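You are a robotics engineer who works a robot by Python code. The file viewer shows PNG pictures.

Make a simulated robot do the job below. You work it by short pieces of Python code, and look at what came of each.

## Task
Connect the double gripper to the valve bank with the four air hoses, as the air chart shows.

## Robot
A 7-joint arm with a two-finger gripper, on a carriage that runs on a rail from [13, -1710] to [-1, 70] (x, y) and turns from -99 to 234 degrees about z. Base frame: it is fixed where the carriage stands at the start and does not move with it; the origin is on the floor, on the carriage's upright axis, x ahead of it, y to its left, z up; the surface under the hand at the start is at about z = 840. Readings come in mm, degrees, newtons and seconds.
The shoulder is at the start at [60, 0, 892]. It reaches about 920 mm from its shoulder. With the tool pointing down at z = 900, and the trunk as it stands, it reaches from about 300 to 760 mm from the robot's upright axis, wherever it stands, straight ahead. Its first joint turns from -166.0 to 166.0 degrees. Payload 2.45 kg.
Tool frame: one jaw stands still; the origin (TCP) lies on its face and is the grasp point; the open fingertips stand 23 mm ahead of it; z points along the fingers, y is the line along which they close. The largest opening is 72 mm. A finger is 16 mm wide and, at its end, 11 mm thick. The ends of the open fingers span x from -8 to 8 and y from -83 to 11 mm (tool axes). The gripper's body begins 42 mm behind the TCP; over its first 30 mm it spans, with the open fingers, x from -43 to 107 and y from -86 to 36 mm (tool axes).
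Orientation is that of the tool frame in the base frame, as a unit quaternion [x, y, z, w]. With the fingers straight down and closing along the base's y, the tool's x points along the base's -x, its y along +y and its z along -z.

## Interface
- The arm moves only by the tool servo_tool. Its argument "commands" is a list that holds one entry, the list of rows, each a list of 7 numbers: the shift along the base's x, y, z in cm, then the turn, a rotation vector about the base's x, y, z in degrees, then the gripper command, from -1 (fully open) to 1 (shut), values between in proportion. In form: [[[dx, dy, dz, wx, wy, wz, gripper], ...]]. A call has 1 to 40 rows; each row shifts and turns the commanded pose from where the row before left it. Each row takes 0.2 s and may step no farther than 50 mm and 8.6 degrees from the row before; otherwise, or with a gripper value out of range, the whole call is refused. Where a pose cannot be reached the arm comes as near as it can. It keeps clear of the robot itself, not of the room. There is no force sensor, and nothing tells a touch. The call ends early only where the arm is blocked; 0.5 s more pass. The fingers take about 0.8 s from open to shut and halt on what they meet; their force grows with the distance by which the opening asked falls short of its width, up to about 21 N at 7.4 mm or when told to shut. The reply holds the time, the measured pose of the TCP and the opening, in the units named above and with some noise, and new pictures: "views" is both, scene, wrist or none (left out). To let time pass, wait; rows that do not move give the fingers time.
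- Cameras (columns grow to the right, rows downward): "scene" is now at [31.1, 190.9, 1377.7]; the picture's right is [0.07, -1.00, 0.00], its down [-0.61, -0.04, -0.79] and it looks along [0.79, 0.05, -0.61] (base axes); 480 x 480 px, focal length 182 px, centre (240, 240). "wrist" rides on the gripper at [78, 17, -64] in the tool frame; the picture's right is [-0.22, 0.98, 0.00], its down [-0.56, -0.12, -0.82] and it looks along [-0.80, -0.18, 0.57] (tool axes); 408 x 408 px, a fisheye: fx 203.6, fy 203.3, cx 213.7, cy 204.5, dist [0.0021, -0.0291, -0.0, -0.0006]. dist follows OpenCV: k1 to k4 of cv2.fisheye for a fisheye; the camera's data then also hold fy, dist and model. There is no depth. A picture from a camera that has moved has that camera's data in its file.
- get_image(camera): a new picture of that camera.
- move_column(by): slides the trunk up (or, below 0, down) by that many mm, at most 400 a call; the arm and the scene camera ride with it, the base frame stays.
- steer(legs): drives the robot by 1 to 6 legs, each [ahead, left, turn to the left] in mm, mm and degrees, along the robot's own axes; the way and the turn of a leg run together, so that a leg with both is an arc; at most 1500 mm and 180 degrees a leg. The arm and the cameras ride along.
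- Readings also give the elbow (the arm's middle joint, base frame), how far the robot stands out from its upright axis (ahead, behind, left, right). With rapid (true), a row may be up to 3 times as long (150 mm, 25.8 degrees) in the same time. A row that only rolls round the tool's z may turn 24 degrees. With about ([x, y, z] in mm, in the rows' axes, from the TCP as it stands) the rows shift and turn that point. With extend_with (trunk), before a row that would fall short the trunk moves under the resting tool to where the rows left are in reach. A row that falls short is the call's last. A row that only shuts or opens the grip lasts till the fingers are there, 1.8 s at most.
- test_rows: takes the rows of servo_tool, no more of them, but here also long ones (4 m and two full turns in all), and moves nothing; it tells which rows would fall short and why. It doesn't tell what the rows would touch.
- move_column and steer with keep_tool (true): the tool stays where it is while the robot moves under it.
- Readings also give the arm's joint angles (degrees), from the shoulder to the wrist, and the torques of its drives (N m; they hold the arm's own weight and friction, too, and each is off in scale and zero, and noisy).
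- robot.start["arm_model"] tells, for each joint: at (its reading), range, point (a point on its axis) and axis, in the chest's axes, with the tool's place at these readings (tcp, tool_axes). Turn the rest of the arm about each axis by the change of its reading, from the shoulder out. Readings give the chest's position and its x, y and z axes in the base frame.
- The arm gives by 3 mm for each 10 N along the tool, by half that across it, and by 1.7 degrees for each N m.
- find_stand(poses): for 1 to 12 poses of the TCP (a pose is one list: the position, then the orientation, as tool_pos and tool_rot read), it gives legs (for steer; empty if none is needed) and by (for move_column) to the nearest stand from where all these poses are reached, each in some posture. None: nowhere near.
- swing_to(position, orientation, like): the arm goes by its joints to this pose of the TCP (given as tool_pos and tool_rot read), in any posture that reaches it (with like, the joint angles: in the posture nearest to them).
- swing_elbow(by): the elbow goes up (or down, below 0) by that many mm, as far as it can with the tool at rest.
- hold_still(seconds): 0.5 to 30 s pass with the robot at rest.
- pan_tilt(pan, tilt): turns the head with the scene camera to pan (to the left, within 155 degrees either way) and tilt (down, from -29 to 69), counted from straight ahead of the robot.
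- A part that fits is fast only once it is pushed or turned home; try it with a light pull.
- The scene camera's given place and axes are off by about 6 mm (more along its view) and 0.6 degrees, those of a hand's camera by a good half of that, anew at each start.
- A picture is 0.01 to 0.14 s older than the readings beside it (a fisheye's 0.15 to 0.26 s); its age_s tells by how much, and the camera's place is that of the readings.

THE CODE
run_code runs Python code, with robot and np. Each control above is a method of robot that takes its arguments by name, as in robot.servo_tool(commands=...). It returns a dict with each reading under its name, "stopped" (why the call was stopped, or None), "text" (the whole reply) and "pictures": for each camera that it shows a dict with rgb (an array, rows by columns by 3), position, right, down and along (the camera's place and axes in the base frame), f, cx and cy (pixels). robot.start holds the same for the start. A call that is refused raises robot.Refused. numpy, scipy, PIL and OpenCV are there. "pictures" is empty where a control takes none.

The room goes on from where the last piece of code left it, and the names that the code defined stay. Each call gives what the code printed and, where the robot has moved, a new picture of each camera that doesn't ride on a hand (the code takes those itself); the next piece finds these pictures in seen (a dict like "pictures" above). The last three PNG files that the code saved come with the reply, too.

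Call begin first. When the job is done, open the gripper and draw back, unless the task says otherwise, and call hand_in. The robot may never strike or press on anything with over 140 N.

Request:
begin()

```text
The code runs in /workdir/runs/start0.
time_s: 0.0
tool_pos: [510.3, -105.9, 1176.4]
tool_rot: [0.0, 1.0, 0.0, 0.001]
width: 72.0
joint angles: [23.4, 16.2, 14.9, 65.8, -46.2, 121.9, -51.6]
joint torques: [-0.03, -14.66, 1.15, -10.16, -0.07, 0.02, 0.0]
elbow: [199.7, -52.0, 1271.4]
trunk travel left (down, up): [-375.0, 215.0]
robot x, y, heading: [-4.6, 0.8, 0.1]
stands out: [576.0, 228.0, 281.0, 1921.0]
chest position: [0.9, -1.0, 892.4]
chest axes: [[1.0, 0.0, 0.0], [0.0, 1.0, 0.0], [0.0, 0.0, 1.0]]
head pan, tilt: [4.0, 37.4]
at 0 s; pictures: scene
```

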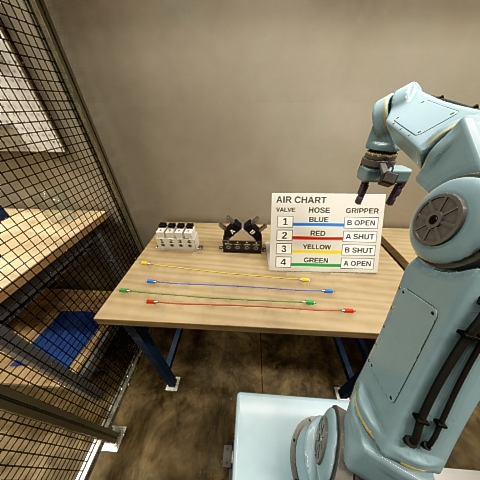

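```python
from PIL import Image
import pprint
s=robot.start
print({k:v for k,v in s.items() if k not in('pictures','text')})
print(s['pictures'].keys())
for c,p in s['pictures'].items(): print(c,{k:v for k,v in p.items() if k!='rgb'})
im=Image.fromarray(s['pictures']['scene']['rgb'])
im.crop((90,170,410,350)).resize((1280,720),Image.LANCZOS).save('a.png')
r=robot.get_image(camera='wrist')
print({k:v for k,v in r['pictures']['wrist'].items() if k!='rgb'})
Image.fromarray(r['pictures']['wrist']['rgb']).resize((816,816),Image.LANCZOS).save('b.png')
```

```text
{'stopped': None, 'time_s': 0.0, 'tool_pos': [510.3, -105.9, 1176.4], 'tool_rot': [0.0, 1.0, 0.0, 0.001], 'width': 72.0, 'joint angles': [23.4, 16.2, 14.9, 65.8, -46.2, 121.9, -51.6], 'joint torques': [-0.03, -14.66, 1.15, -10.16, -0.07, 0.02, 0.0], 'elbow': [199.7, -52.0, 1271.4], 'trunk travel left (down, up)': [-375.0, 215.0], 'robot x, y, heading': [-4.6, 0.8, 0.1], 'stands out': [576.0, 228.0, 281.0, 1921.0], 'chest position': [0.9, -1.0, 892.4], 'chest axes': [[1.0, 0.0, 0.0], [0.0, 1.0, 0.0], [0.0, 0.0, 1.0]], 'head pan, tilt': [4.0, 37.4], 'arm_model': {'at': [23.37, 16.25, 14.93, 65.78, -46.18, 121.92, -51.64], 'range': [[-164.0, 164.0], [-84.0, 118.0], [-147.0, 147.0], [2.0, 147.0], [-164.0, 164.0], [-164.0, 164.0], [-172.0, 172.0]], 'point': [[60.0, 0.0, -168.4], [60.0, 0.0, 0.0], [91.3, -13.5, 116.9], [200.8, -50.1, 379.3], [295.9, -69.1, 432.4], [510.8, -105.5, 464.8], [510.9, -105.5, 394.8]], 'axis': [[0.0, 0.0, -1.0], [0.3967, 0.9179, 0.0], [0.2569, -0.111, 0.9601], [0.1563, 0.9851, 0.0721], [0.9752, -0.1655, 0.1472], [0.6795, 0.5374, -0.4994], [0.001, 0.0001, -1.0]], 'slides': [False, False, False, False, False, False, False], 'tcp': [511.0, -105.5, 283.2], 'tool_axes': [[-1.0, 0.0001, -0.001], [0.0001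, 1.0, 0.0001], [0.001, 0.0001, -1.0]]}}
dict_keys(['scene', 'wrist'])
scene {'position': array([  31.1,  190.9, 1377.7]), 'right': array([ 0.0689, -0.9976,  0.    ]), 'down': array([-0.606 , -0.0418, -0.7944]), 'along': array([ 0.7925,  0.0548, -0.6074]), 'f': 182.3, 'cx': 240.0, 'cy': 240.0, 'age_s': 0.035}
wrist {'position': array([ 433.7,  -88.8, 1238.7]), 'right': array([ 2.182e-01,  9.759e-01, -2.000e-04]), 'down': array([ 0.559 , -0.1248,  0.8197]), 'along': array([ 0.7999, -0.179 , -0.5728]), 'f': 203.6, 'cx': 213.7, 'cy': 204.5, 'fy': 203.3, 'dist': array([ 0.0021, -0.0291, -0.    , -0.0006]), 'model': 'fisheye', 'age_s': 0.158}
{'position': array([ 433.7,  -88.8, 1238.7]), 'right': array([ 2.182e-01,  9.759e-01, -2.000e-04]), 'down': array([ 0.559 , -0.1248,  0.8197]), 'along': array([ 0.7999, -0.179 , -0.5728]), 'f': 203.6, 'cx': 213.7, 'cy': 204.5, 'fy': 203.3, 'dist': array([ 0.0021, -0.0291, -0.    , -0.0006]), 'model': 'fisheye', 'age_s': 0.158}
at 0 s; pictures: a.png, b.png
```

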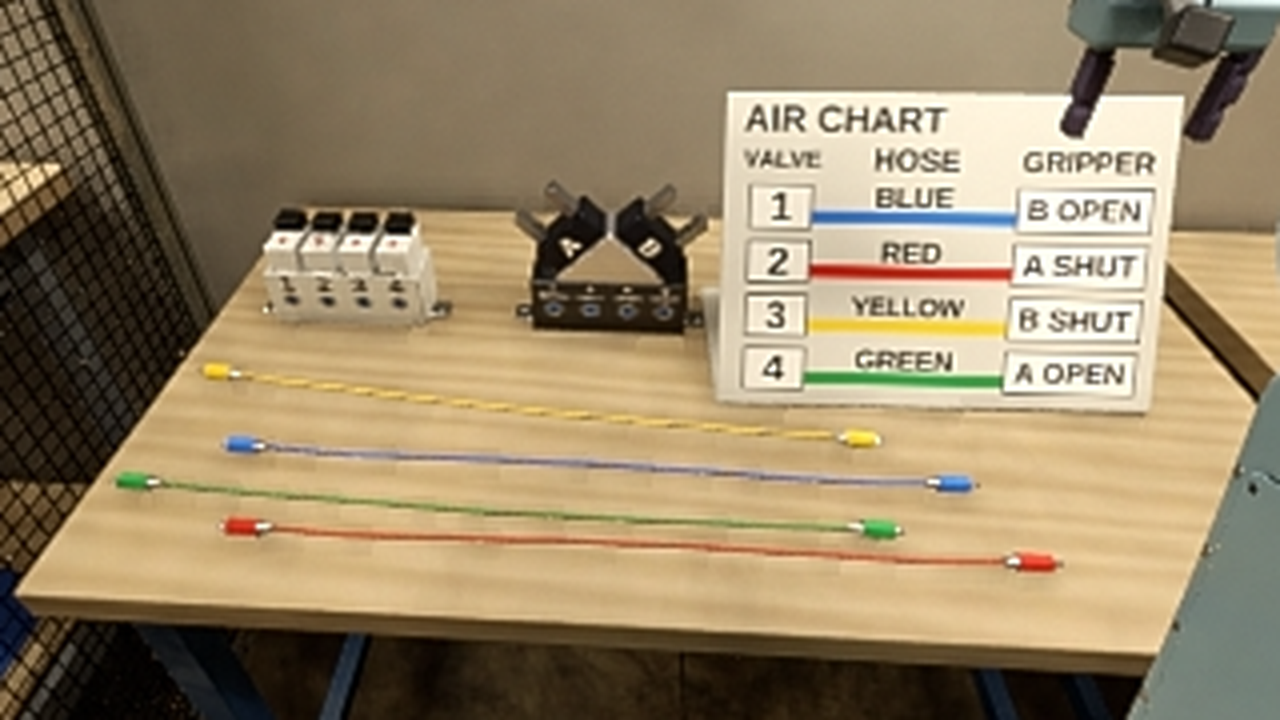

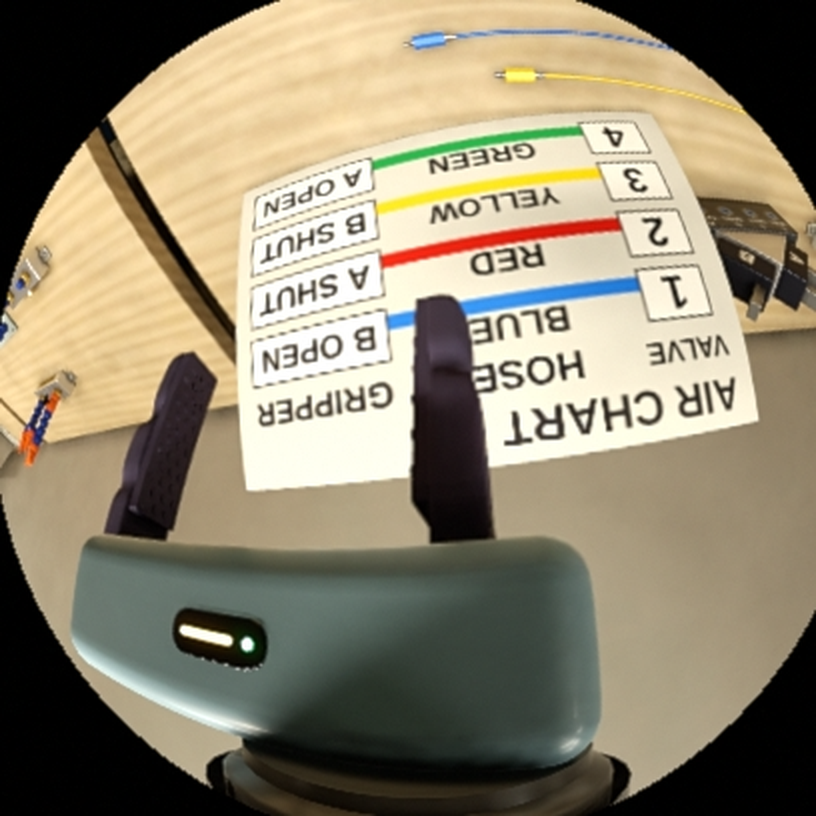

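```python
import cv2
from scipy.spatial.transform import Rotation as Rot
np.set_printoptions(precision=2,suppress=True,linewidth=150)
def ray(p,u,v):
    x=(u-p['cx'])/p['f']; y=(v-p['cy'])/p.get('fy',p['f'])
    if p.get('model')=='fisheye':
        td=np.hypot(x,y); k=p['dist']; t=td
        for i in range(20):
            f=t*(1+k[0]*t**2+k[1]*t**4+k[2]*t**6+k[3]*t**8)-td
            t-=f/(1+3*k[0]*t**2+5*k[1]*t**4+7*k[2]*t**6+9*k[3]*t**8)
        s=np.sin(t)/max(td,1e-9); d=np.array([x*s,y*s,np.cos(t)])
    else: d=np.array([x,y,1.]); d/=np.linalg.norm(d)
    return d[0]*np.array(p['right'])+d[1]*np.array(p['down'])+d[2]*np.array(p['along'])
def onz(p,u,v,z):
    d=ray(p,u,v); o=np.array(p['position']); return o+d*(z-o[2])/d[2]
def proj(p,P):
    P=np.atleast_2d(np.array(P,float))-p['position']
    x=P@p['right'];y=P@p['down'];z=P@p['along']
    if p.get('model')=='fisheye':
        r=np.hypot(x,y);t=np.arctan2(r,z);k=p['dist']
        td=t*(1+k[0]*t**2+k[1]*t**4+k[2]*t**6+k[3]*t**8)
        s=td/np.maximum(r,1e-9)
        return np.stack([p['cx']+p['f']*x*s,p['cy']+p['fy']*y*s],-1)
    return np.stack([p['cx']+p['f']*x/z,p['cy']+p['f']*y/z],-1)
def tri(obs):
    A=np.zeros((3,3));b=np.zeros(3)
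    for p,u,v in obs:
        d=ray(p,u,v);M=np.eye(3)-np.outer(d,d);A+=M;b+=M@p['position']
    X=np.linalg.solve(A,b)
    return X,[proj(p,X)[0]-[u,v] for p,u,v in obs]
p=robot.start['pictures']['scene']
def c(u,v): return (90+u/4-0.5+0.125,170+v/4-0.5+0.125)
for n,(u,v,z) in dict(yL=(217,371,847),yR=(860,438,847),bL=(240,444,847),bR=(955,484,847),gL=(132,481,847),gR=(880,529,847),rL=(240,526,847),rR=(1038,563,847),vbL=(275,324,840),vbR=(430,324,840),gbL=(533,330,840),gbR=(685,333,840),chL=(718,402,840),chR=(1148,412,840),tFL=(20,595,840),tFR=(1160,655,840),tBL=(280,208,840)).items():
    print(n,onz(p,*c(u,v),z))
```

```text
yL [544.4  624.32 847.  ]
yR [499.7 -19.1 847. ]
bL [452.79 556.26 847.  ]
bR [452.59 -91.38 847.  ]
gL [405.83 632.12 847.  ]
gR [402.11 -15.08 847.  ]
rL [368.28 516.05 847.  ]
rR [ 379.34 -133.36  847.  ]
vbL [628.54 601.38 840.  ]
vbR [640.59 426.96 840.  ]
gbL [638.42 309.59 840.  ]
gbR [645.05 140.34 840.  ]
chL [543.1  109.74 840.  ]
chR [ 558.84 -311.48  840.  ]
tFL [301.4  662.55 840.  ]
tFR [ 314.65 -196.45  840.  ]
tBL [870.5  699.56 840.  ]
at 0 s; pictures: none, as the robot has not moved
```

```python
w=robot.start['pictures']['wrist']
print(tri([(p,*c(727,92)),(w,758/2,421/2)]))
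print(tri([(p,*c(1185,97)),(w,246/2,490/2)]))
print(tri([(p,*c(718,402)),(w,652/2,112/2)]))
print(tri([(p,*c(860,438)),(w,520/2,75/2)]))
print(tri([(p,*c(955,484)),(w,430/2,40/2)]))
print('fence post',onz(p,110,437,0), onz(p,75,478,0), onz(p,135,350,0))
r=robot.pan_tilt(pan=45,tilt=35)
Image.fromarray(r['pictures']['scene']['rgb']).resize((960,960),Image.LANCZOS).save('a.png')
print(r['text'])
```

```text
(array([ 686.44,  118.92, 1106.86]), [array([-0.02, -0.61]), array([-0.3 , -1.34])])
(array([ 637.85, -256.16, 1135.6 ]), [array([ 1.5 , -1.21]), array([ 2.21, -2.93])])
(array([533.12, 111.33, 850.57]), [array([-0.01, -0.02]), array([-0.01, -0.03])])
(array([495.4 , -18.49, 850.79]), [array([0.28, 0.21]), array([0.63, 0.31])])
(array([447.69, -89.03, 852.69]), [array([0.22, 0.1 ]), array([0.44, 0.11])])
fence post [114.28 868.57   0.  ] [-20.02 947.52   0.  ] [521.91 956.83   0.  ]
time_s: 1.5
tool_pos: [510.3, -106.0, 1176.4]
tool_rot: [0.0, 1.0, 0.0, 0.001]
width: 72.0
joint angles: [23.4, 16.3, 14.9, 65.8, -46.2, 121.9, -51.6]
joint torques: [-0.49, -14.16, 1.21, -10.05, -0.1, 0.06, -0.07]
elbow: [199.7, -52.0, 1271.4]
trunk travel left (down, up): [-375.0, 215.0]
robot x, y, heading: [-4.6, 0.8, 0.1]
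stands out: [576.0, 228.0, 282.0, 1921.0]
chest position: [0.9, -1.0, 892.4]
chest axes: [[1.0, 0.0, 0.0], [0.0, 1.0, 0.0], [0.0, 0.0, 1.0]]
head pan, tilt: [45.0, 35.1]
at 1 s; pictures: scene, a.png
```

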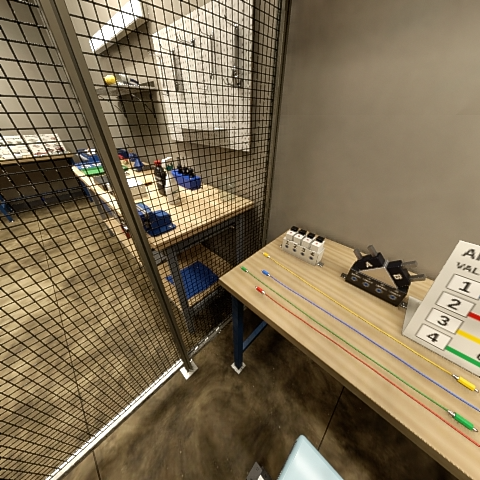

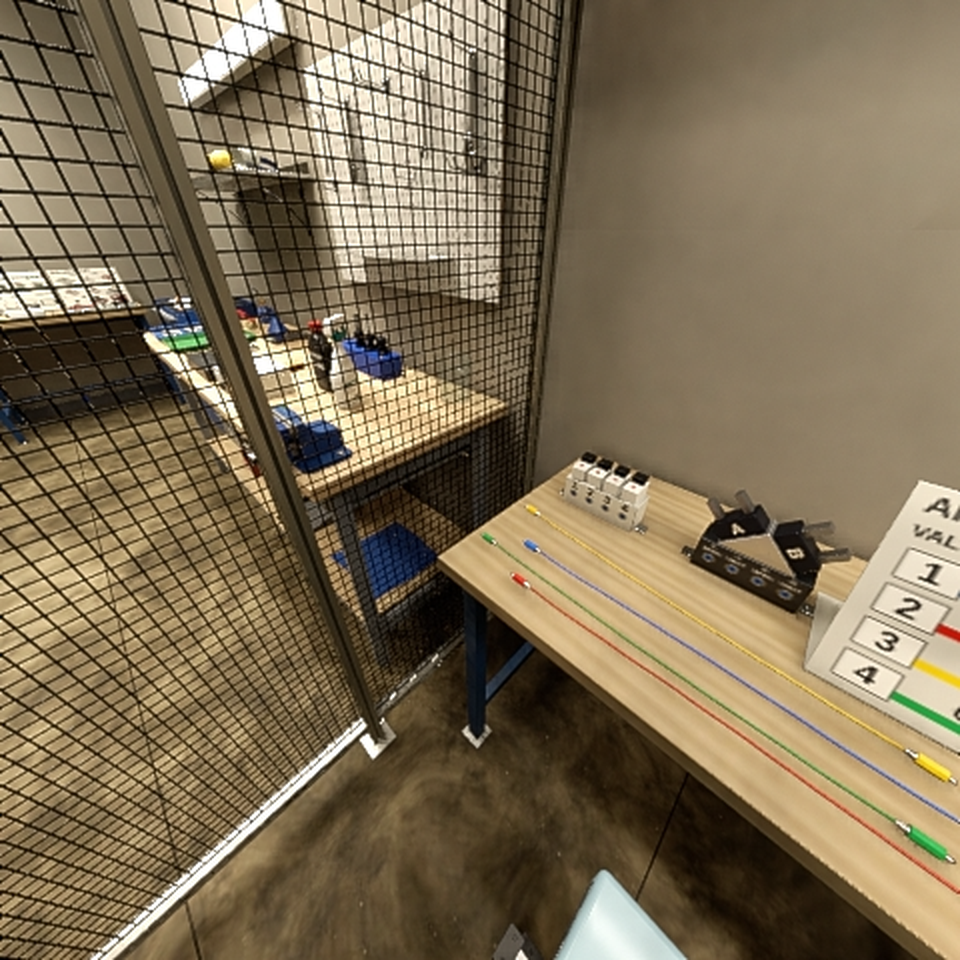

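```python
R0=Rot.from_quat([0,1,0,0])
def Rtool(yaw=0,tilt=0,roll=0):
    # yaw about base z; tilt: fingers lean forward (+x at yaw 0); roll about the forward axis
    return Rot.from_euler('z',yaw,degrees=True)*Rot.from_euler('x',roll,degrees=True)*Rot.from_euler('y',-tilt,degrees=True)*R0
print(Rtool(0,20).as_matrix())
def pose(P,yaw=0,tilt=0): return list(map(float,P))+list(map(float,Rtool(yaw,tilt).as_quat()))
for t in (0,15,25):
    print(t,robot.find_stand(poses=[pose([615,580,880],0,t),pose([615,460,880],0,t),pose([615,160,880],0,t),pose([540,624,860],90,t),pose([405,632,860],90,t),pose([380,-133,860],-90,t)])['text'])
```

```text
[[-0.94  0.    0.34]
 [ 0.    1.    0.  ]
 [-0.34  0.   -0.94]]
0 legs: None
by: None
15 legs: None
by: None
25 legs: [[-0.5, 67.6, 0.0], [0.0, 0.0, 15.0]]
by: 100.0
at 1 s; pictures: scene
```

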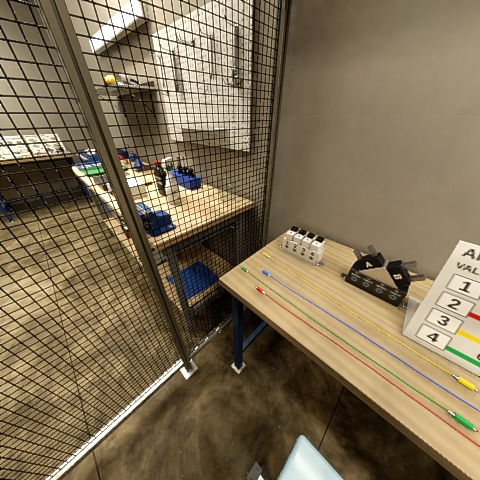

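```python
for nm,P,y in [('v1',[615,580,880],0),('v1b',[605,565,880],0),('v4',[615,460,880],0),('yL',[540,624,860],90),('gL',[405,632,860],90),('rR',[380,-133,860],-90),('yR',[495,-18,860],-90)]:
  for t in (0,10,15,20,25):
    r=robot.find_stand(poses=[pose(P,y,t)]); print(nm,t,r.get('legs'),r.get('by'))
```

```text
v1 0 None None
v1 10 None None
v1 15 None None
v1 20 [[-0.5, 67.6, 0.0], [0.0, 0.0, 30.0]] 200.0
v1 25 [[-0.5, 67.6, 0.0], [0.0, 0.0, 15.0]] 100.0
v1b 0 None None
v1b 10 None None
v1b 15 [[-0.5, 67.6, 0.0], [0.0, 0.0, 15.0]] 200.0
v1b 20 [[-0.5, 67.6, 0.0]] 100.0
v1b 25 [[-0.5, 67.6, 0.0]] 100.0
v4 0 [[-0.5, 67.6, 0.0]] 100.0
v4 10 [[-0.5, 67.6, 0.0]] 100.0
v4 15 [[-0.5, 67.6, 0.0]] 100.0
v4 20 [[-0.5, 67.6, 0.0]] 100.0
v4 25 [[-0.5, 67.6, 0.0]] 100.0
yL 0 None None
yL 10 [[-0.5, 67.6, 0.0], [0.0, 0.0, 30.0]] 100.0
yL 15 [[-0.5, 67.6, 0.0], [0.0, 0.0, 15.0]] 100.0
yL 20 [[-0.5, 67.6, 0.0]] 100.0
yL 25 [[-0.5, 67.6, 0.0]] 100.0
gL 0 [[-0.5, 67.6, 0.0]] 100.0
gL 10 [[-0.5, 67.6, 0.0]] 100.0
gL 15 [[-0.5, 67.6, 0.0]] 100.0
gL 20 [[-0.5, 67.6, 0.0]] 100.0
gL 25 [[-0.5, 67.6, 0.0]] 100.0
rR 0 [] 0.0
rR 10 [] 0.0
rR 15 [] 0.0
rR 20 [] 0.0
rR 25 [] 0.0
yR 0 [] 0.0
yR 10 [] 0.0
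yR 15 [] 0.0
yR 20 [] 0.0
yR 25 [] 0.0
at 1 s; pictures: scene
```

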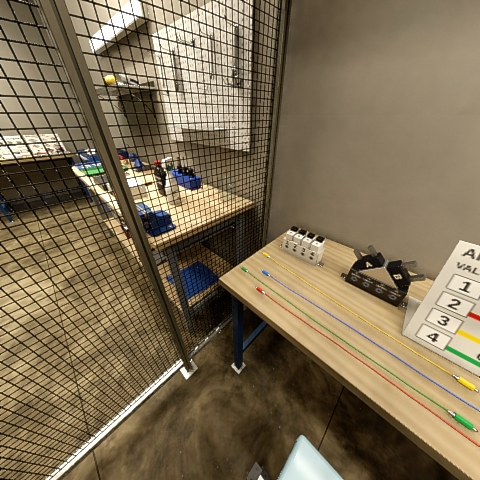

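```python
ST={'g':-1.0,'r':robot.hold_still(seconds=0.5)}
def cur():
    r=ST['r']; return np.array(r['tool_pos'],float),Rot.from_quat(r['tool_rot'])
def ypr(R):
    M=(R*R0.inv())
    a=M.as_euler('ZXY',degrees=True); return np.array([a[0],-a[2],a[1]])  # yaw,tilt,roll
def show(r=None):
    r=r or ST['r']
    print('t',r['time_s'],'pos',r['tool_pos'],'yaw/tilt/roll',ypr(Rot.from_quat(r['tool_rot'])),'w',r['width'],'stop',r['stopped'],'\n   q',r['joint angles'],'tq',r['joint torques'],'elb',r['elbow'])
def mkrows(P0,Ra,P1,Rb,g,step=30,astep=6):
    d=np.array(P1,float)-P0; rv=(Rb*Ra.inv()).as_rotvec(degrees=True)
    n=int(max(1,np.ceil(np.linalg.norm(d)/step),np.ceil(np.linalg.norm(rv)/astep)))
    return [list(map(float,list(d/n/10)+list(rv/n)+[g])) for i in range(n)]
def send(rows,**kw):
    for i in range(0,len(rows),40):
        r=robot.servo_tool(commands=[rows[i:i+40]],**kw); ST['r']=r
        if r['stopped']: print('STOPPED',r['stopped']); break
    return r
def path(wps,step=30,astep=6,test=False,quiet=False):
    P,R=cur(); rows=[]
    for P1,R1 in wps:
        R1=R if R1 is None else R1
        rows+=mkrows(P,R,P1,R1,ST['g'],step,astep); P=np.array(P1,float);R=R1
    if test:
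        P,R=cur(); rows=[]
        for P1,R1 in wps:
            R1=R if R1 is None else R1
            rows+=mkrows(P,R,P1,R1,ST['g'],200,30); P=np.array(P1,float);R=R1
        print(robot.test_rows(commands=[rows])['text']); return
    r=send(rows)
    if not quiet: show()
    return r
def goto(P,R=None,**kw): return path([(P,R)],**kw)
def grip(g,n=1):
    ST['g']=float(g); r=send([[0,0,0,0,0,0,float(g)]]*n); return r
def gw(wd): return 1-2*wd/72
PICS={}
def snap(name,cam='wrist',scale=2,crop=None,save=True):
    r=robot.get_image(camera=cam); p=r['pictures'][cam]; p=dict(p); p['tool_pos']=np.array(r.get('tool_pos',ST['r']['tool_pos'])); p['tool_rot']=np.array(r.get('tool_rot',ST['r']['tool_rot'])); PICS[name]=p
    if save: view(name,scale,crop)
    return p
def view(name,scale=2,crop=None,fn=None):
    im=Image.fromarray(PICS[name]['rgb'])
    if crop: im=im.crop(crop)
    im.resize((int(im.width*scale),int(im.height*scale)),Image.BICUBIC).save(fn or name+'.png')
goto([400,-50,1200])
r=robot.move_column(by=150); ST['r']=r; show()
r=robot.steer(legs=[[-0.5,67.6,0],[0,0,30]]); ST['r']=r; print(r['text'])
r=robot.pan_tilt(pan=-5,tilt=48); ST['r']=r
print(robot.get_image(camera='wrist').keys())
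```

```text
t 3.4 pos [401.5, -49.9, 1197.8] yaw/tilt/roll [-0.11  0.11  0.  ] w 72.0 stop None 
   q [23.6, -1.3, 14.9, 83.6, -40.9, 120.7, -49.9] tq [-0.63, -8.07, 0.55, -10.87, -0.07, 0.13, -0.03] elb [91.0, -1.5, 1300.5]
t 5.7 pos [402.4, -49.7, 1347.5] yaw/tilt/roll [-0.    0.11  0.  ] w 72.0 stop None 
   q [23.6, -1.3, 14.9, 83.8, -40.8, 120.4, -49.8] tq [-0.14, -7.17, 0.39, -10.2, -0.18, 0.12, -0.03] elb [86.8, -0.1, 1452.0]
time_s: 8.3
tool_pos: [374.1, 223.2, 1347.8]
tool_rot: [-0.254, 0.967, 0.0, 0.0]
width: 72.0
joint angles: [23.6, -1.3, 14.9, 83.7, -40.8, 120.5, -49.8]
joint torques: [-0.13, -7.83, -0.29, -10.19, -0.08, 0.0, -0.07]
elbow: [79.2, 107.3, 1449.8]
trunk travel left (down, up): [-525.0, 65.0]
robot x, y, heading: [-1.0, 68.6, 29.3]
stands out: [467.0, 1067.0, 282.0, 1798.0]
chest position: [-1.8, 68.0, 1042.6]
chest axes: [[0.8716, 0.4902, -0.0004], [-0.4902, 0.8716, 0.0001], [0.0004, 0.0001, 1.0]]
head pan, tilt: [45.0, 35.1]
dict_keys(['stopped', 'text', 'taken', 'pictures'])
at 10 s; pictures: scene
```

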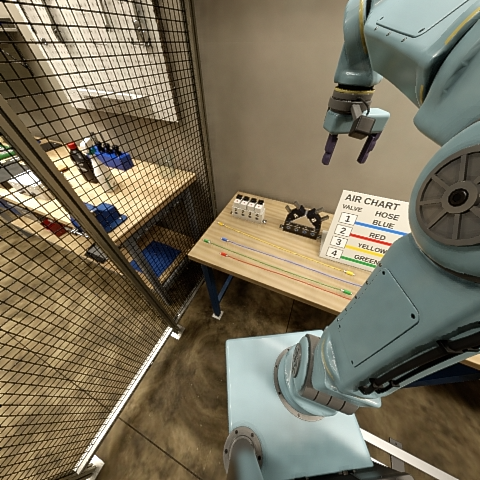

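```python
goto([500,260,1000],Rtool(0,15))
snap('g0')
goto([540,250,930],Rtool(0,15))
snap('g1')
```

```text
t 12.9 pos [500.3, 261.0, 1002.8] yaw/tilt/roll [ 0.11 14.95 -0.01] w 72.0 stop None 
   q [11.8, 23.4, 5.8, 116.4, -25.6, 31.8, 29.1] tq [-0.29, -15.6, 0.68, -8.53, -0.23, 0.0, -0.05] elb [237.7, 159.8, 1401.9]
t 14.0 pos [535.4, 249.2, 927.9] yaw/tilt/roll [ 0.21 14.95 -0.14] w 72.0 stop None 
   q [12.4, 34.0, 2.8, 114.0, -25.5, 21.8, 31.7] tq [-0.83, -18.41, -0.03, -7.27, -0.08, -0.21, -0.05] elb [298.4, 172.3, 1357.5]
at 14 s; pictures: scene, g0.png, g1.png
```

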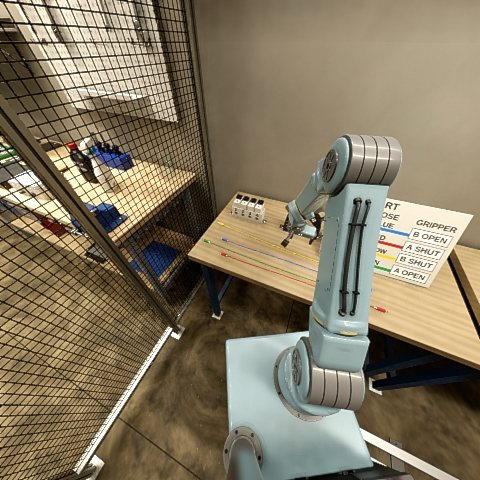

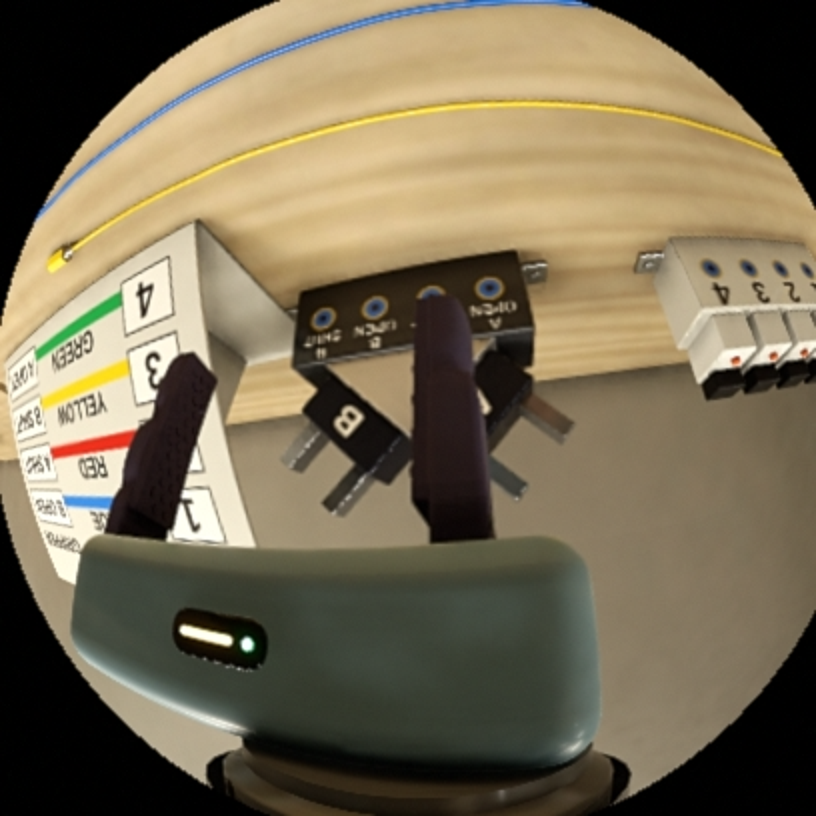

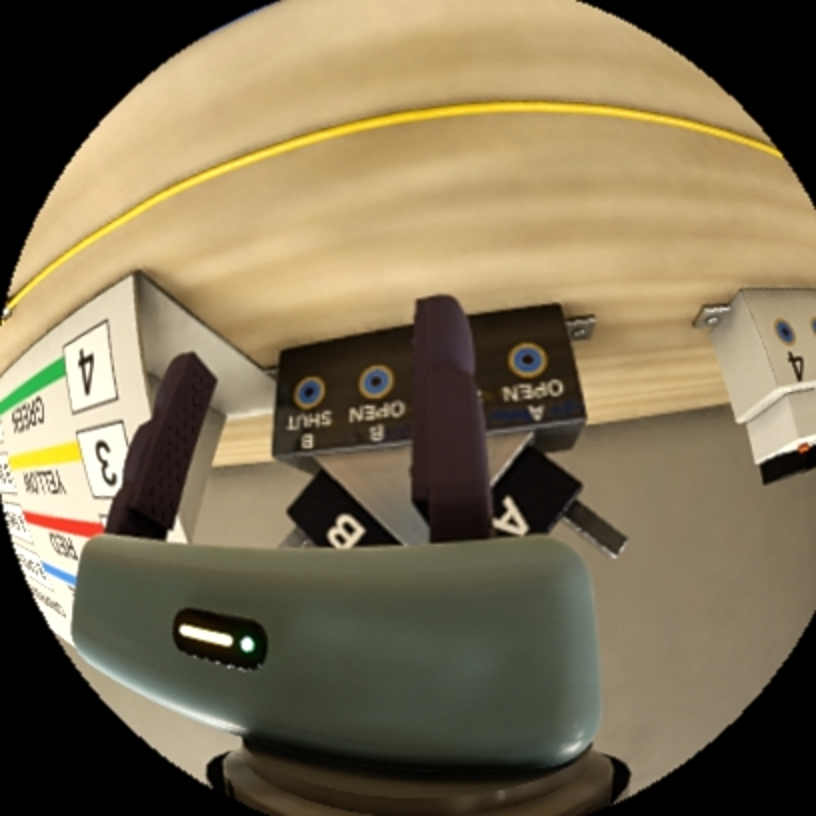

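```python
def settle(t=0.5):
    ST['r']=robot.hold_still(seconds=t); return ST['r']
settle(); show()
def view(name,scale=2,crop=None,fn=None,flip=True):
    im=Image.fromarray(PICS[name]['rgb'])
    if crop: im=im.crop(crop)
    if flip and PICS[name].get('model')=='fisheye': im=im.rotate(180)
    im.resize((int(im.width*scale),int(im.height*scale)),Image.BICUBIC).save(fn or name+'.png')
snap('g1',save=False)
goto([565,275,900],Rtool(0,15)); settle(); show()
snap('g2')
goto([565,315,900],Rtool(0,15)); settle(); show()
snap('g3')
```

```text
t 14.5 pos [534.8, 248.8, 927.6] yaw/tilt/roll [ 0.21 14.95 -0.14] w 72.0 stop None 
   q [12.2, 34.0, 2.7, 114.0, -25.5, 21.8, 31.8] tq [-0.54, -18.32, 0.62, -7.42, -0.12, -0.01, -0.06] elb [296.9, 176.8, 1356.4]
t 15.3 pos [568.7, 274.4, 900.7] yaw/tilt/roll [-0.36 14.95 -0.07] w 72.0 stop None 
   q [11.1, 40.7, 3.6, 106.3, -28.5, 23.7, 35.4] tq [-0.45, -19.74, 0.69, -7.35, -0.07, -0.22, -0.05] elb [326.9, 190.1, 1325.2]
t 15.8 pos [568.7, 274.5, 900.5] yaw/tilt/roll [-0.24 15.06 -0.08] w 72.0 stop None 
   q [11.1, 40.6, 3.6, 106.4, -28.5, 23.6, 35.4] tq [-0.31, -20.24, 0.59, -7.46, -0.04, -0.08, -0.09] elb [326.9, 190.1, 1325.2]
t 16.6 pos [566.9, 315.9, 899.4] yaw/tilt/roll [-0.45 14.95  0.06] w 72.0 stop None 
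   q [6.2, 41.9, 2.6, 103.2, -28.2, 26.3, 37.7] tq [-0.03, -20.43, 0.7, -7.66, -0.09, -0.07, -0.09] elb [324.9, 212.0, 1319.3]
t 17.1 pos [566.7, 315.9, 899.2] yaw/tilt/roll [-0.45 14.95  0.06] w 72.0 stop None 
   q [6.2, 41.9, 2.7, 103.3, -28.2, 26.2, 37.7] tq [-0.16, -20.79, 0.54, -7.73, -0.09, -0.05, -0.06] elb [324.9, 212.0, 1319.3]
at 17 s; pictures: scene, g2.png, g3.png
```

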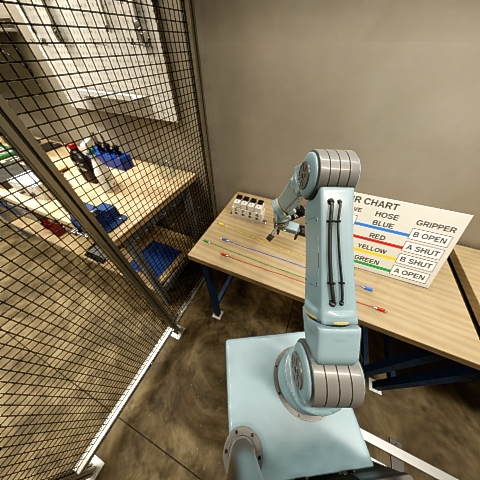

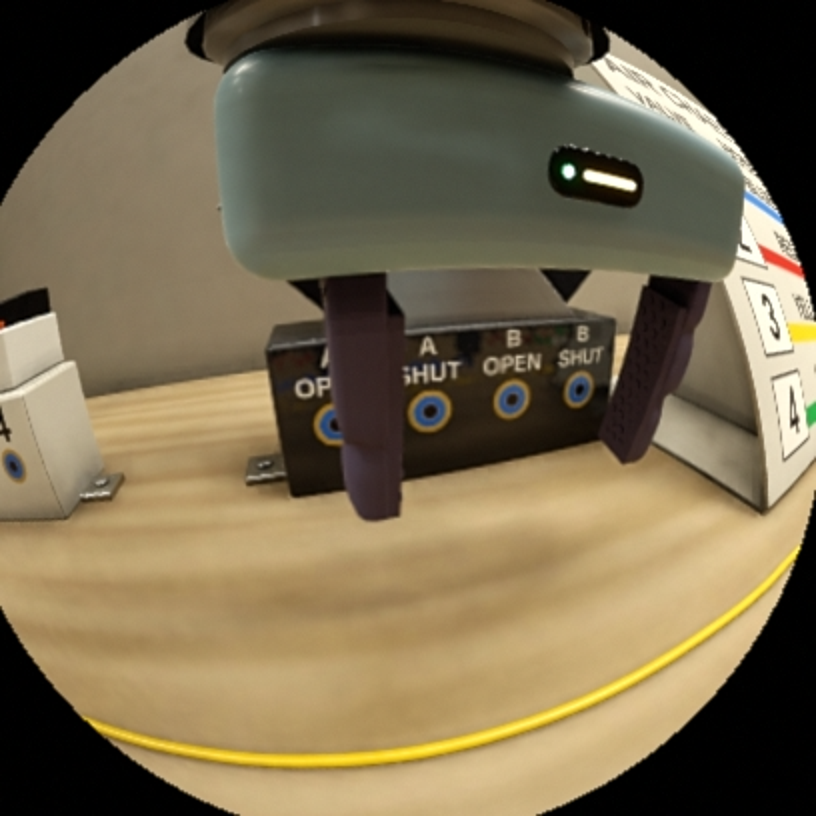

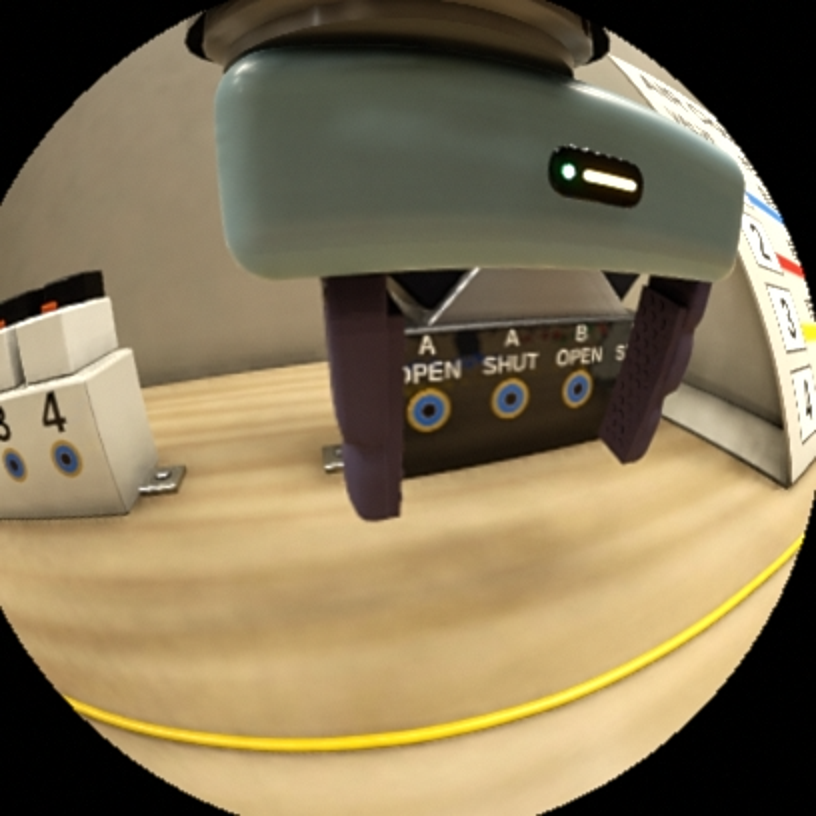

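```python
goto([565,420,900],Rtool(0,20)); settle(); show()
snap('v0',save=False)
goto([565,500,900],Rtool(0,20)); settle(); show()
snap('v1')
goto([565,580,900],Rtool(0,20)); settle(); show()
snap('v2')
goto([520,560,960],Rtool(0,20)); settle(); show()
snap('v3')
```

```text
t 18.3 pos [563.7, 418.5, 901.1] yaw/tilt/roll [ 0.06 19.7   0.34] w 72.0 stop None 
   q [-8.3, 45.8, -3.3, 94.7, -28.7, 28.5, 46.8] tq [-0.81, -22.67, -0.4, -8.37, -0.07, -0.15, -0.13] elb [302.5, 290.2, 1297.6]
t 18.8 pos [563.4, 418.5, 901.0] yaw/tilt/roll [ 0.06 19.7   0.34] w 72.0 stop None 
   q [-8.2, 45.8, -3.3, 94.7, -28.6, 28.4, 46.8] tq [-0.14, -22.44, -0.55, -8.7, -0.08, -0.12, -0.04] elb [302.5, 290.2, 1297.6]
t 19.9 pos [566.5, 502.4, 901.6] yaw/tilt/roll [ 0.11 20.39 -0.02] w 72.0 stop None 
   q [-14.8, 52.0, -4.0, 80.9, -29.1, 38.7, 46.9] tq [-0.07, -24.34, -1.23, -9.19, -0.19, -0.05, -0.04] elb [299.1, 333.9, 1264.8]
t 20.4 pos [566.7, 502.2, 901.8] yaw/tilt/roll [ 0.11 20.39 -0.02] w 72.0 stop None 
   q [-14.8, 51.9, -4.0, 81.0, -29.1, 38.6, 46.9] tq [-0.41, -24.29, -0.73, -9.17, -0.19, -0.1, -0.05] elb [299.1, 333.9, 1264.8]
t 21.4 pos [567.9, 577.4, 896.6] yaw/tilt/roll [ 0.19 19.81 -0.27] w 72.0 stop None 
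   q [-19.1, 60.0, -3.8, 63.2, -29.9, 51.8, 43.6] tq [-0.61, -26.66, -0.87, -9.69, -0.15, -0.11, -0.03] elb [297.9, 375.4, 1212.0]
t 21.9 pos [567.7, 577.7, 896.4] yaw/tilt/roll [ 0.19 19.81 -0.27] w 72.0 stop None 
   q [-19.1, 59.9, -3.7, 63.3, -29.9, 51.7, 43.7] tq [0.13, -25.79, -0.75, -10.08, -0.21, -0.16, -0.08] elb [299.1, 367.8, 1211.2]
t 22.9 pos [516.6, 560.2, 960.1] yaw/tilt/roll [ 0.11 20.15 -0.02] w 72.0 stop None 
   q [-22.4, 48.1, -5.0, 77.2, -29.8, 49.5, 47.0] tq [-0.36, -23.47, -0.87, -10.59, -0.2, -0.03, -0.17] elb [258.9, 351.9, 1287.9]
t 23.4 pos [516.8, 560.2, 960.0] yaw/tilt/roll [ 0.11 20.04 -0.02] w 72.0 stop None 
   q [-22.4, 48.1, -5.0, 77.1, -29.8, 49.6, 46.9] tq [0.01, -23.09, -0.64, -9.8, -0.21, -0.05, -0.1] elb [257.8, 355.4, 1287.6]
at 23 s; pictures: scene, v1.png, v2.png, v3.png
```

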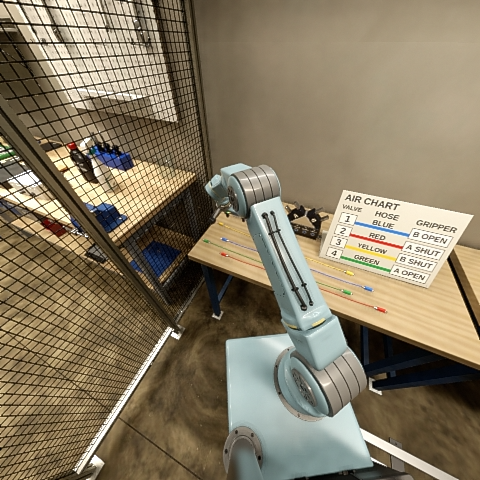

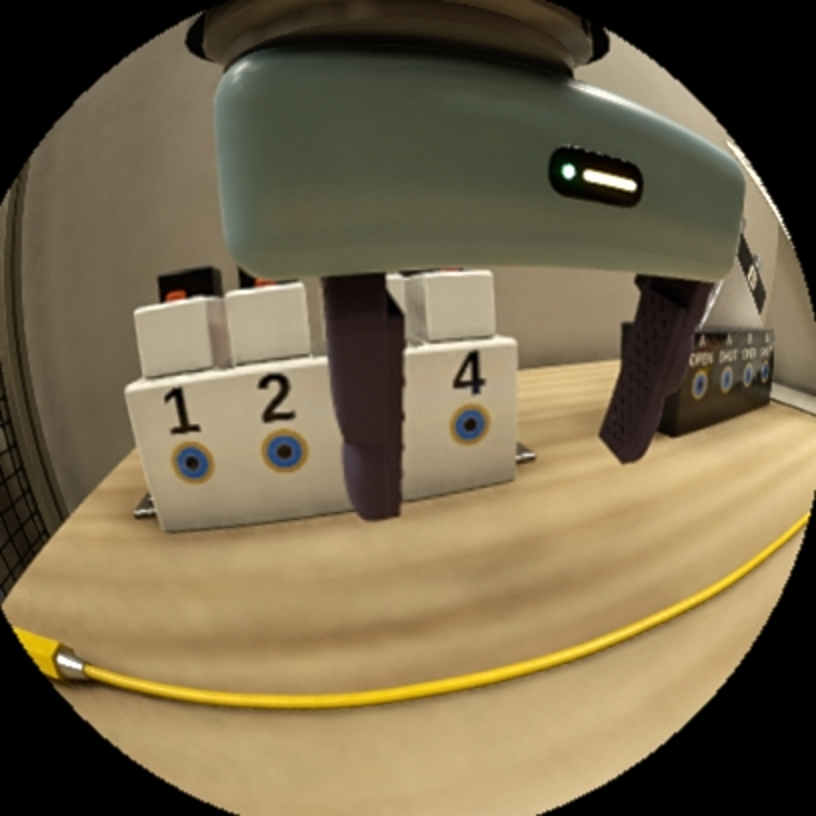

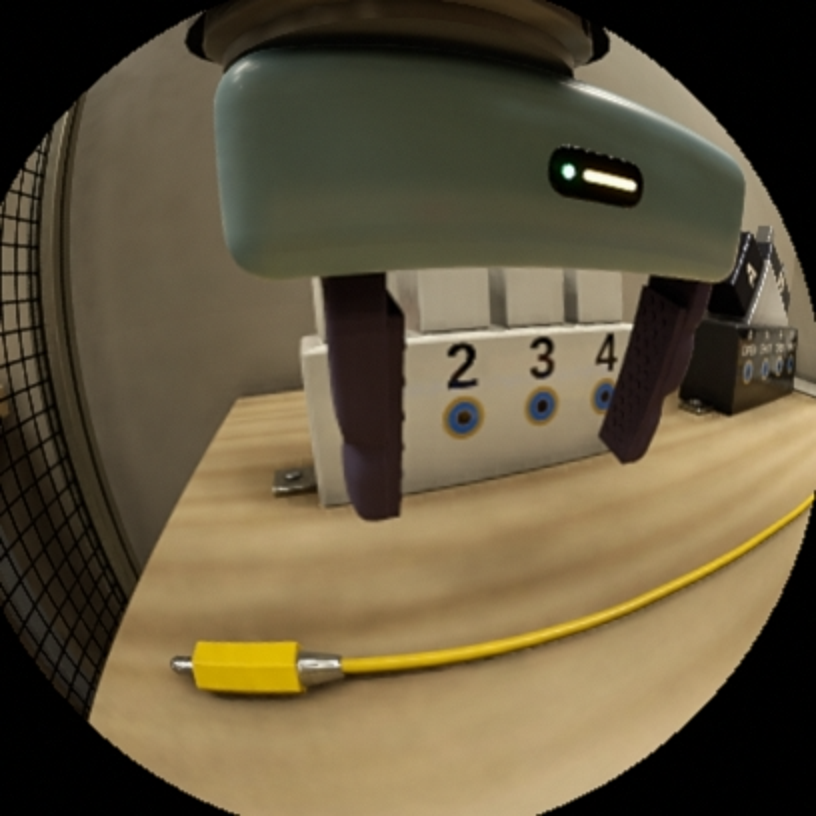

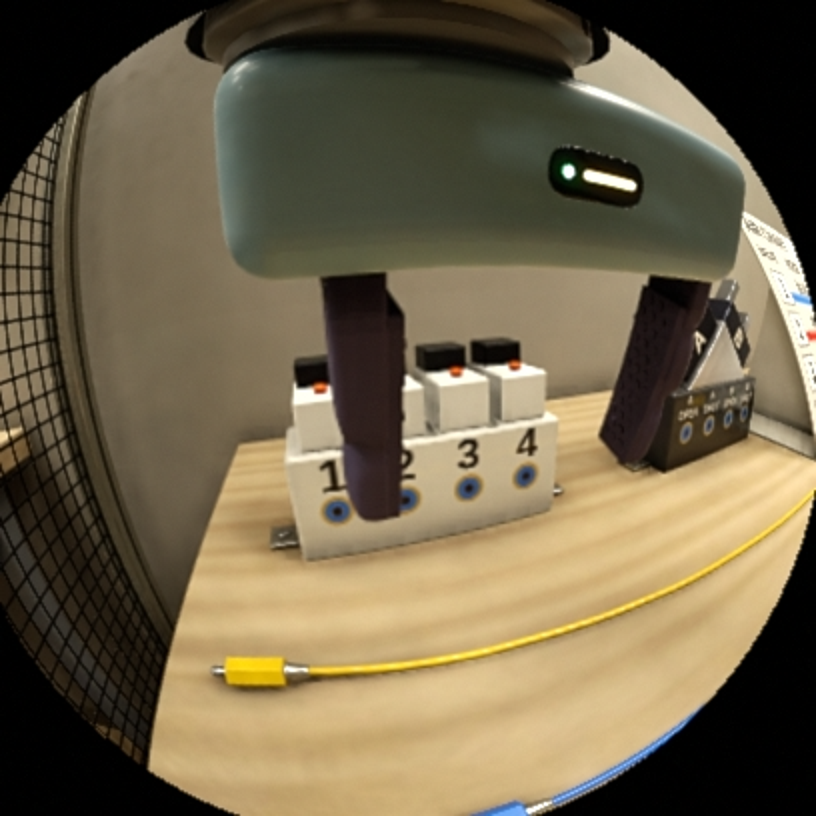

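```python
from scipy import ndimage as ndi
from scipy.optimize import least_squares
def F(u,v,s=2): # flipped, scaled display coords -> raw pixel
    return 407-((u+0.5)/s-0.5),407-((v+0.5)/s-0.5)
def portc(p,u,v,rad=14):
    im=p['rgb'].astype(float); S=4
    x0,y0=int(round(u))-rad,int(round(v))-rad
    sub=im[y0:y0+2*rad+1,x0:x0+2*rad+1]
    sub=cv2.resize(sub,None,fx=S,fy=S,interpolation=cv2.INTER_CUBIC)
    b=sub[...,2]-sub[...,0]
    m=b>0.35*b.max()
    l,n=ndi.label(m); k=np.argmax(ndi.sum(m,l,range(1,n+1)))+1
    m=(l==k).astype(np.uint8)
    cs,_=cv2.findContours(m,cv2.RETR_EXTERNAL,cv2.CHAIN_APPROX_NONE)
    h=cv2.convexHull(cs[0]); mm=np.zeros_like(m); cv2.fillConvexPoly(mm,h,1)
    cy,cx=ndi.center_of_mass(mm)
    return x0+(cx+.5)/S-.5,y0+(cy+.5)/S-.5
def U(u,v): return (u+.5)/2-.5,(v+.5)/2-.5
raw={'g0':{'AO':U(489,288),'BO':U(375,307),'BS':U(323,319)},
'g1':{'AO':U(527,359),'BO':U(376,381),'BS':U(310,391)},
'g2':{'AS':F(430,411),'BO':F(511,399),'BS':F(579,389)},
'g3':{'AO':F(429,410),'AS':F(510,398),'BO':F(577,388),'V4':F(67,458)},
'v1':{'V1':F(192,463),'V2':F(284,451),'V4':F(469,424)},
'v2':{'V2':F(463,417),'V3':F(541,405)},
'v3':{'V1':F(337,510),'V3':F(468,487),'V4':F(525,475)}}
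OBS=[]
for n,d in raw.items():
    for k,(u,v) in d.items():
        uu,vv=portc(PICS[n],u,v,10); OBS.append((n,k,uu,vv))
PORT={}
for k in ['V1','V2','V3','V4','AO','AS','BO','BS']:
    X,res=tri([(PICS[n],u,v) for n,kk,u,v in OBS if kk==k]); PORT[k]=X; print(k,X,np.array(res).ravel())
for n in PICS:
    p=PICS[n]; R=Rot.from_quat(p['tool_rot']); print(n,R.inv().apply(p['position']-p['tool_pos']),R.inv().apply(p['along']),R.inv().apply(p['right']))
view('v0')
```

```text
V1 [628.64 571.96 876.22] [-0.16  0.3   0.1  -0.23]
V2 [628.42 532.4  876.37] [ 0.01  0.28 -0.02 -0.29]
V3 [629.6  491.39 876.38] [ 0.25 -0.13 -0.18  0.08]
V4 [631.18 451.32 875.79] [-0.02 -0.34 -0.58  0.38  0.42 -0.03]
AO [629.52 281.22 877.7 ] [-0.2  -0.19  0.09  0.31  0.17 -0.06]
AS [624.53 244.44 880.13] [-0.02 -0.04  0.01  0.03]
BO [629.75 202.15 878.09] [ 0.01 -0.08  0.35  0.24 -0.84 -0.01  0.36 -0.15]
BS [631.05 161.84 877.53] [ 0.01  0.11  0.35  0.03 -0.45 -0.19]
g0 [ 79.3   16.77 -61.85] [-0.8  -0.18  0.57] [-0.22  0.98 -0.  ]
g1 [ 78.19  16.44 -62.01] [-0.8  -0.18  0.57] [-0.22  0.98 -0.  ]
g2 [ 79.44  16.85 -63.34] [-0.8  -0.18  0.57] [-0.22  0.98 -0.  ]
g3 [ 78.32  13.41 -63.74] [-0.8  -0.18  0.57] [-0.22  0.98  0.  ]
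v0 [ 77.    17.61 -64.95] [-0.8  -0.18  0.57] [-0.22  0.98 -0.  ]
v1 [ 78.13  15.78 -61.81] [-0.8  -0.18  0.57] [-0.22  0.98 -0.  ]
v2 [ 79.25  17.66 -64.88] [-0.8  -0.18  0.57] [-0.22  0.98  0.  ]
v3 [ 77.85  15.98 -62.56] [-0.8  -0.18  0.57] [-0.22  0.98 -0.  ]
at 23 s; pictures: v0.png
```

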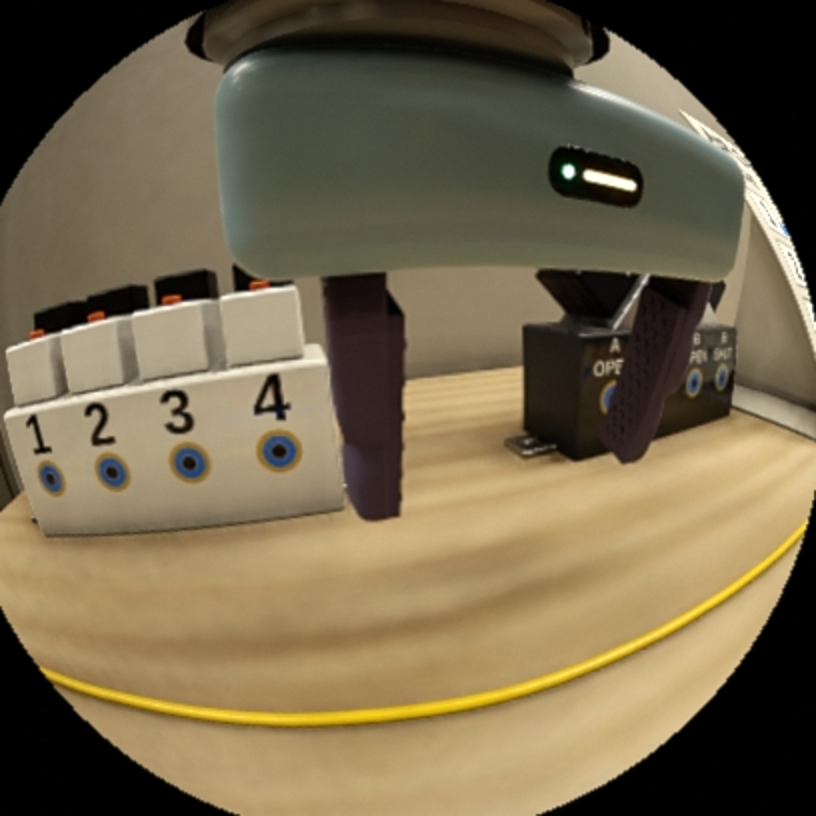

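```python
for k,(u,v) in {'V1':F(51,478),'V2':F(112,470),'V3':F(189,462),'V4':F(279,451)}.items():
    OBS.append(('v0',k,*portc(PICS['v0'],u,v,10)))
def corr(p,c):
    # c: 3 position (camera axes), 3 rotvec (camera axes, deg)
    q=dict(p); A=np.stack([p['right'],p['down'],p['along']],1)
    q['position']=p['position']+A@c[:3]
    B=A@Rot.from_rotvec(c[3:6],degrees=True).as_matrix()
    q['right'],q['down'],q['along']=B.T
    return q
def ports(x):
    o={}
    for j,names in enumerate([['V1','V2','V3','V4'],['AO','AS','BO','BS']]):
        cx,cy,cz,a=x[4*j:4*j+4]; a=np.radians(a)
        for i,n in enumerate(names):
            s=(1.5-i)*40; o[n]=np.array([cx-s*np.sin(a),cy+s*np.cos(a),cz])
    return o
def res(x,usec=1):
    P=ports(x); c=x[8:14]*usec; r=[]
    for n,k,u,v in OBS: r+=list((proj(corr(PICS[n],c),P[k])[0]-[u,v])/0.3)
    return np.r_[r,x[8:11]/3,x[11:14]/0.35]
for uc in (0,1):
    s=least_squares(res,np.r_[629,511,876,0,629,222,877,0,np.zeros(6)],args=(uc,))
    print(s.x,np.sqrt(np.mean(s.fun[:-6]**2))*0.3, np.sqrt(np.diag(np.linalg.inv(s.jac.T@s.jac))))
for o,e in zip(OBS,s.fun[:-6].reshape(-1,2)*.3): print(o[:2],e)
```

```text
[628.73 512.28 876.75   0.96 630.64 221.56 877.56   0.82   0.     0.     0.     0.     0.     0.  ] 0.5166276768939523 [0.2  0.09 0.11 0.2  0.36 0.17 0.19 0.22 3.   3.   3.   0.35 0.35 0.35]
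[625.61 512.45 875.57   1.28 627.82 221.84 876.78   1.39  -2.31  -1.67  -2.26   0.04   0.53  -0.17] 0.4464039470522596 [2.37 3.01 2.84 0.22 2.36 3.02 2.86 0.25 2.94 2.84 2.38 0.11 0.11 0.06]
('g0', 'AO') [-0.19 -0.19]
('g0', 'BO') [-0.39  0.2 ]
('g0', 'BS') [-0.31  0.4 ]
('g1', 'AO') [0.48 0.32]
('g1', 'BO') [0.2  0.39]
('g1', 'BS') [0.31 0.34]
('g2', 'AS') [-0.89 -0.11]
('g2', 'BO') [-0.61 -0.06]
('g2', 'BS') [-0.36  0.04]
('g3', 'AO') [ 0.77 -0.34]
('g3', 'AS') [ 0.38 -0.36]
('g3', 'BO') [ 0.47 -0.31]
('g3', 'V4') [1.05 0.22]
('v1', 'V1') [0.92 0.51]
('v1', 'V2') [0.33 0.67]
('v1', 'V4') [-0.03  0.62]
('v2', 'V2') [-0.16 -0.21]
('v2', 'V3') [ 0.44 -0.35]
('v3', 'V1') [ 0.21 -0.42]
('v3', 'V3') [-0.02 -0.24]
('v3', 'V4') [ 0.03 -0.23]
('v0', 'V1') [-0.26 -0.5 ]
('v0', 'V2') [-0.64 -0.2 ]
('v0', 'V3') [-0.83 -0.17]
('v0', 'V4') [-0.82 -0.1 ]
at 23 s; pictures: none, as the robot has not moved
```

```python
PORT=ports(np.array([628.73,512.28,876.75,0.96,630.64,221.56,877.56,0.82]))
def T(*a):
    X,r=tri([(PICS[n],*uv) for n,uv in a]); return X,np.round(np.array(r).ravel(),1)
def onx(p,u,v,x):
    d=ray(p,u,v); o=np.array(p['position']); return o+d*(x-o[0])/d[0]
print('vb bottom right',T(('v1',F(514,480)),('v3',F(549,510)),('v0',F(343,510))))
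print('vb bottom left',T(('v1',F(163,531)),('v3',F(307,558)),('v2',F(326,506))))
print('vb top right',T(('v1',F(517,339)),('v3',F(557,415)),('v0',F(327,363))))
print('valve4 top right',T(('v1',F(493,271)),('v3',F(546,374)),('v0',F(298,287))))
print('valve4 button',T(('v3',F(514,365)),('v0',F(260,286))))
print('coil4 top right',T(('v3',F(521,343)),('g3',F(103,272))))
print('gb bottom left',T(('g2',F(292,496)),('v0',F(575,460)),('g1',U(560,303))))
print('gb top left',T(('g2',F(267,349)),('v0',F(565,338)),('g1',U(586,420))))
print('A outer corner',T(('g1',U(583,485)),('g0',U(533,380))))
print('B outer corner',T(('g1',U(287,511)),('g0',U(303,408))))
print('chart bottom-left',T(('g2',F(765,512)),('g3',F(790,487)),('g1',U(136,271)),('g0',U(195,221))))
print('yel tip',T(('v2',F(172,664)),('v3',F(212,671))))
print('yel sleeve front',T(('v2',F(193,665)),('v3',F(226,671))))
print('yel sleeve rear',T(('v2',F(299,665)),('v3',F(286,671))))
print('yel ferrule end',T(('v2',F(342,666)),('v3',F(309,672))))
view('v2',8,(225,45,335,105),'a.png')
view('v1',8,(140,165,200,225),'b.png')
```

```text
vb bottom right (array([629.05, 429.81, 844.98]), array([ 0.3,  0.4, -0.1, -0.2, -0.3, -0.1]))
vb bottom left (array([629.1 , 595.27, 844.78]), array([-0.5,  0.4,  0.5, -0.8, -0.2,  0.7]))
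vb top right (array([631.04, 428.01, 912.08]), array([ 0.5,  0.4,  0.1, -1.2, -0.6,  1.5]))
valve4 top right (array([631.56, 437.23, 941.9 ]), array([-0.4, -0.1,  0.1,  0.5,  0.3, -0.8]))
valve4 button (array([644.81, 452.93, 945.78]), array([ 0.1, -0.2, -0.2,  0.3]))
coil4 top right (array([673.89, 430.54, 955.66]), array([-0. ,  0.2, -0. , -0.3]))
gb bottom left (array([631.63, 305.67, 845.24]), array([-0.3, -0.3, -0.1, -0.2,  0.3,  0.5]))
gb top left (array([642.33, 307.64, 909.51]), array([ 0.5, -0.4, -0.2, -0.3, -0.2,  0.6]))
A outer corner (array([644.5 , 300.95, 941.64]), array([-0.6,  0.4,  0.5, -0.3]))
B outer corner (array([635.33, 147.84, 943.34]), array([ 0.2,  0.1, -0.2, -0.1]))
chart bottom-left (array([529.78, 109.92, 846.25]), array([-0.3,  0.5,  0.5, -0.1, -0.6,  0.3,  0.2, -0.5]))
yel tip (array([531.6 , 636.95, 859.67]), array([-0.8,  0.6,  0.4, -0.3]))
yel sleeve front (array([526.29, 628.19, 865.87]), array([-1. ,  0.8,  0.5, -0.4]))
yel sleeve rear (array([650.63, 634.31, 712.59]), array([ 1.8, -0.5, -1.4,  0.4]))
yel ferrule end (array([555.69, 600.01, 825.23]), array([ 1. ,  0.2, -0.7, -0.1]))
at 23 s; pictures: a.png, b.png
```

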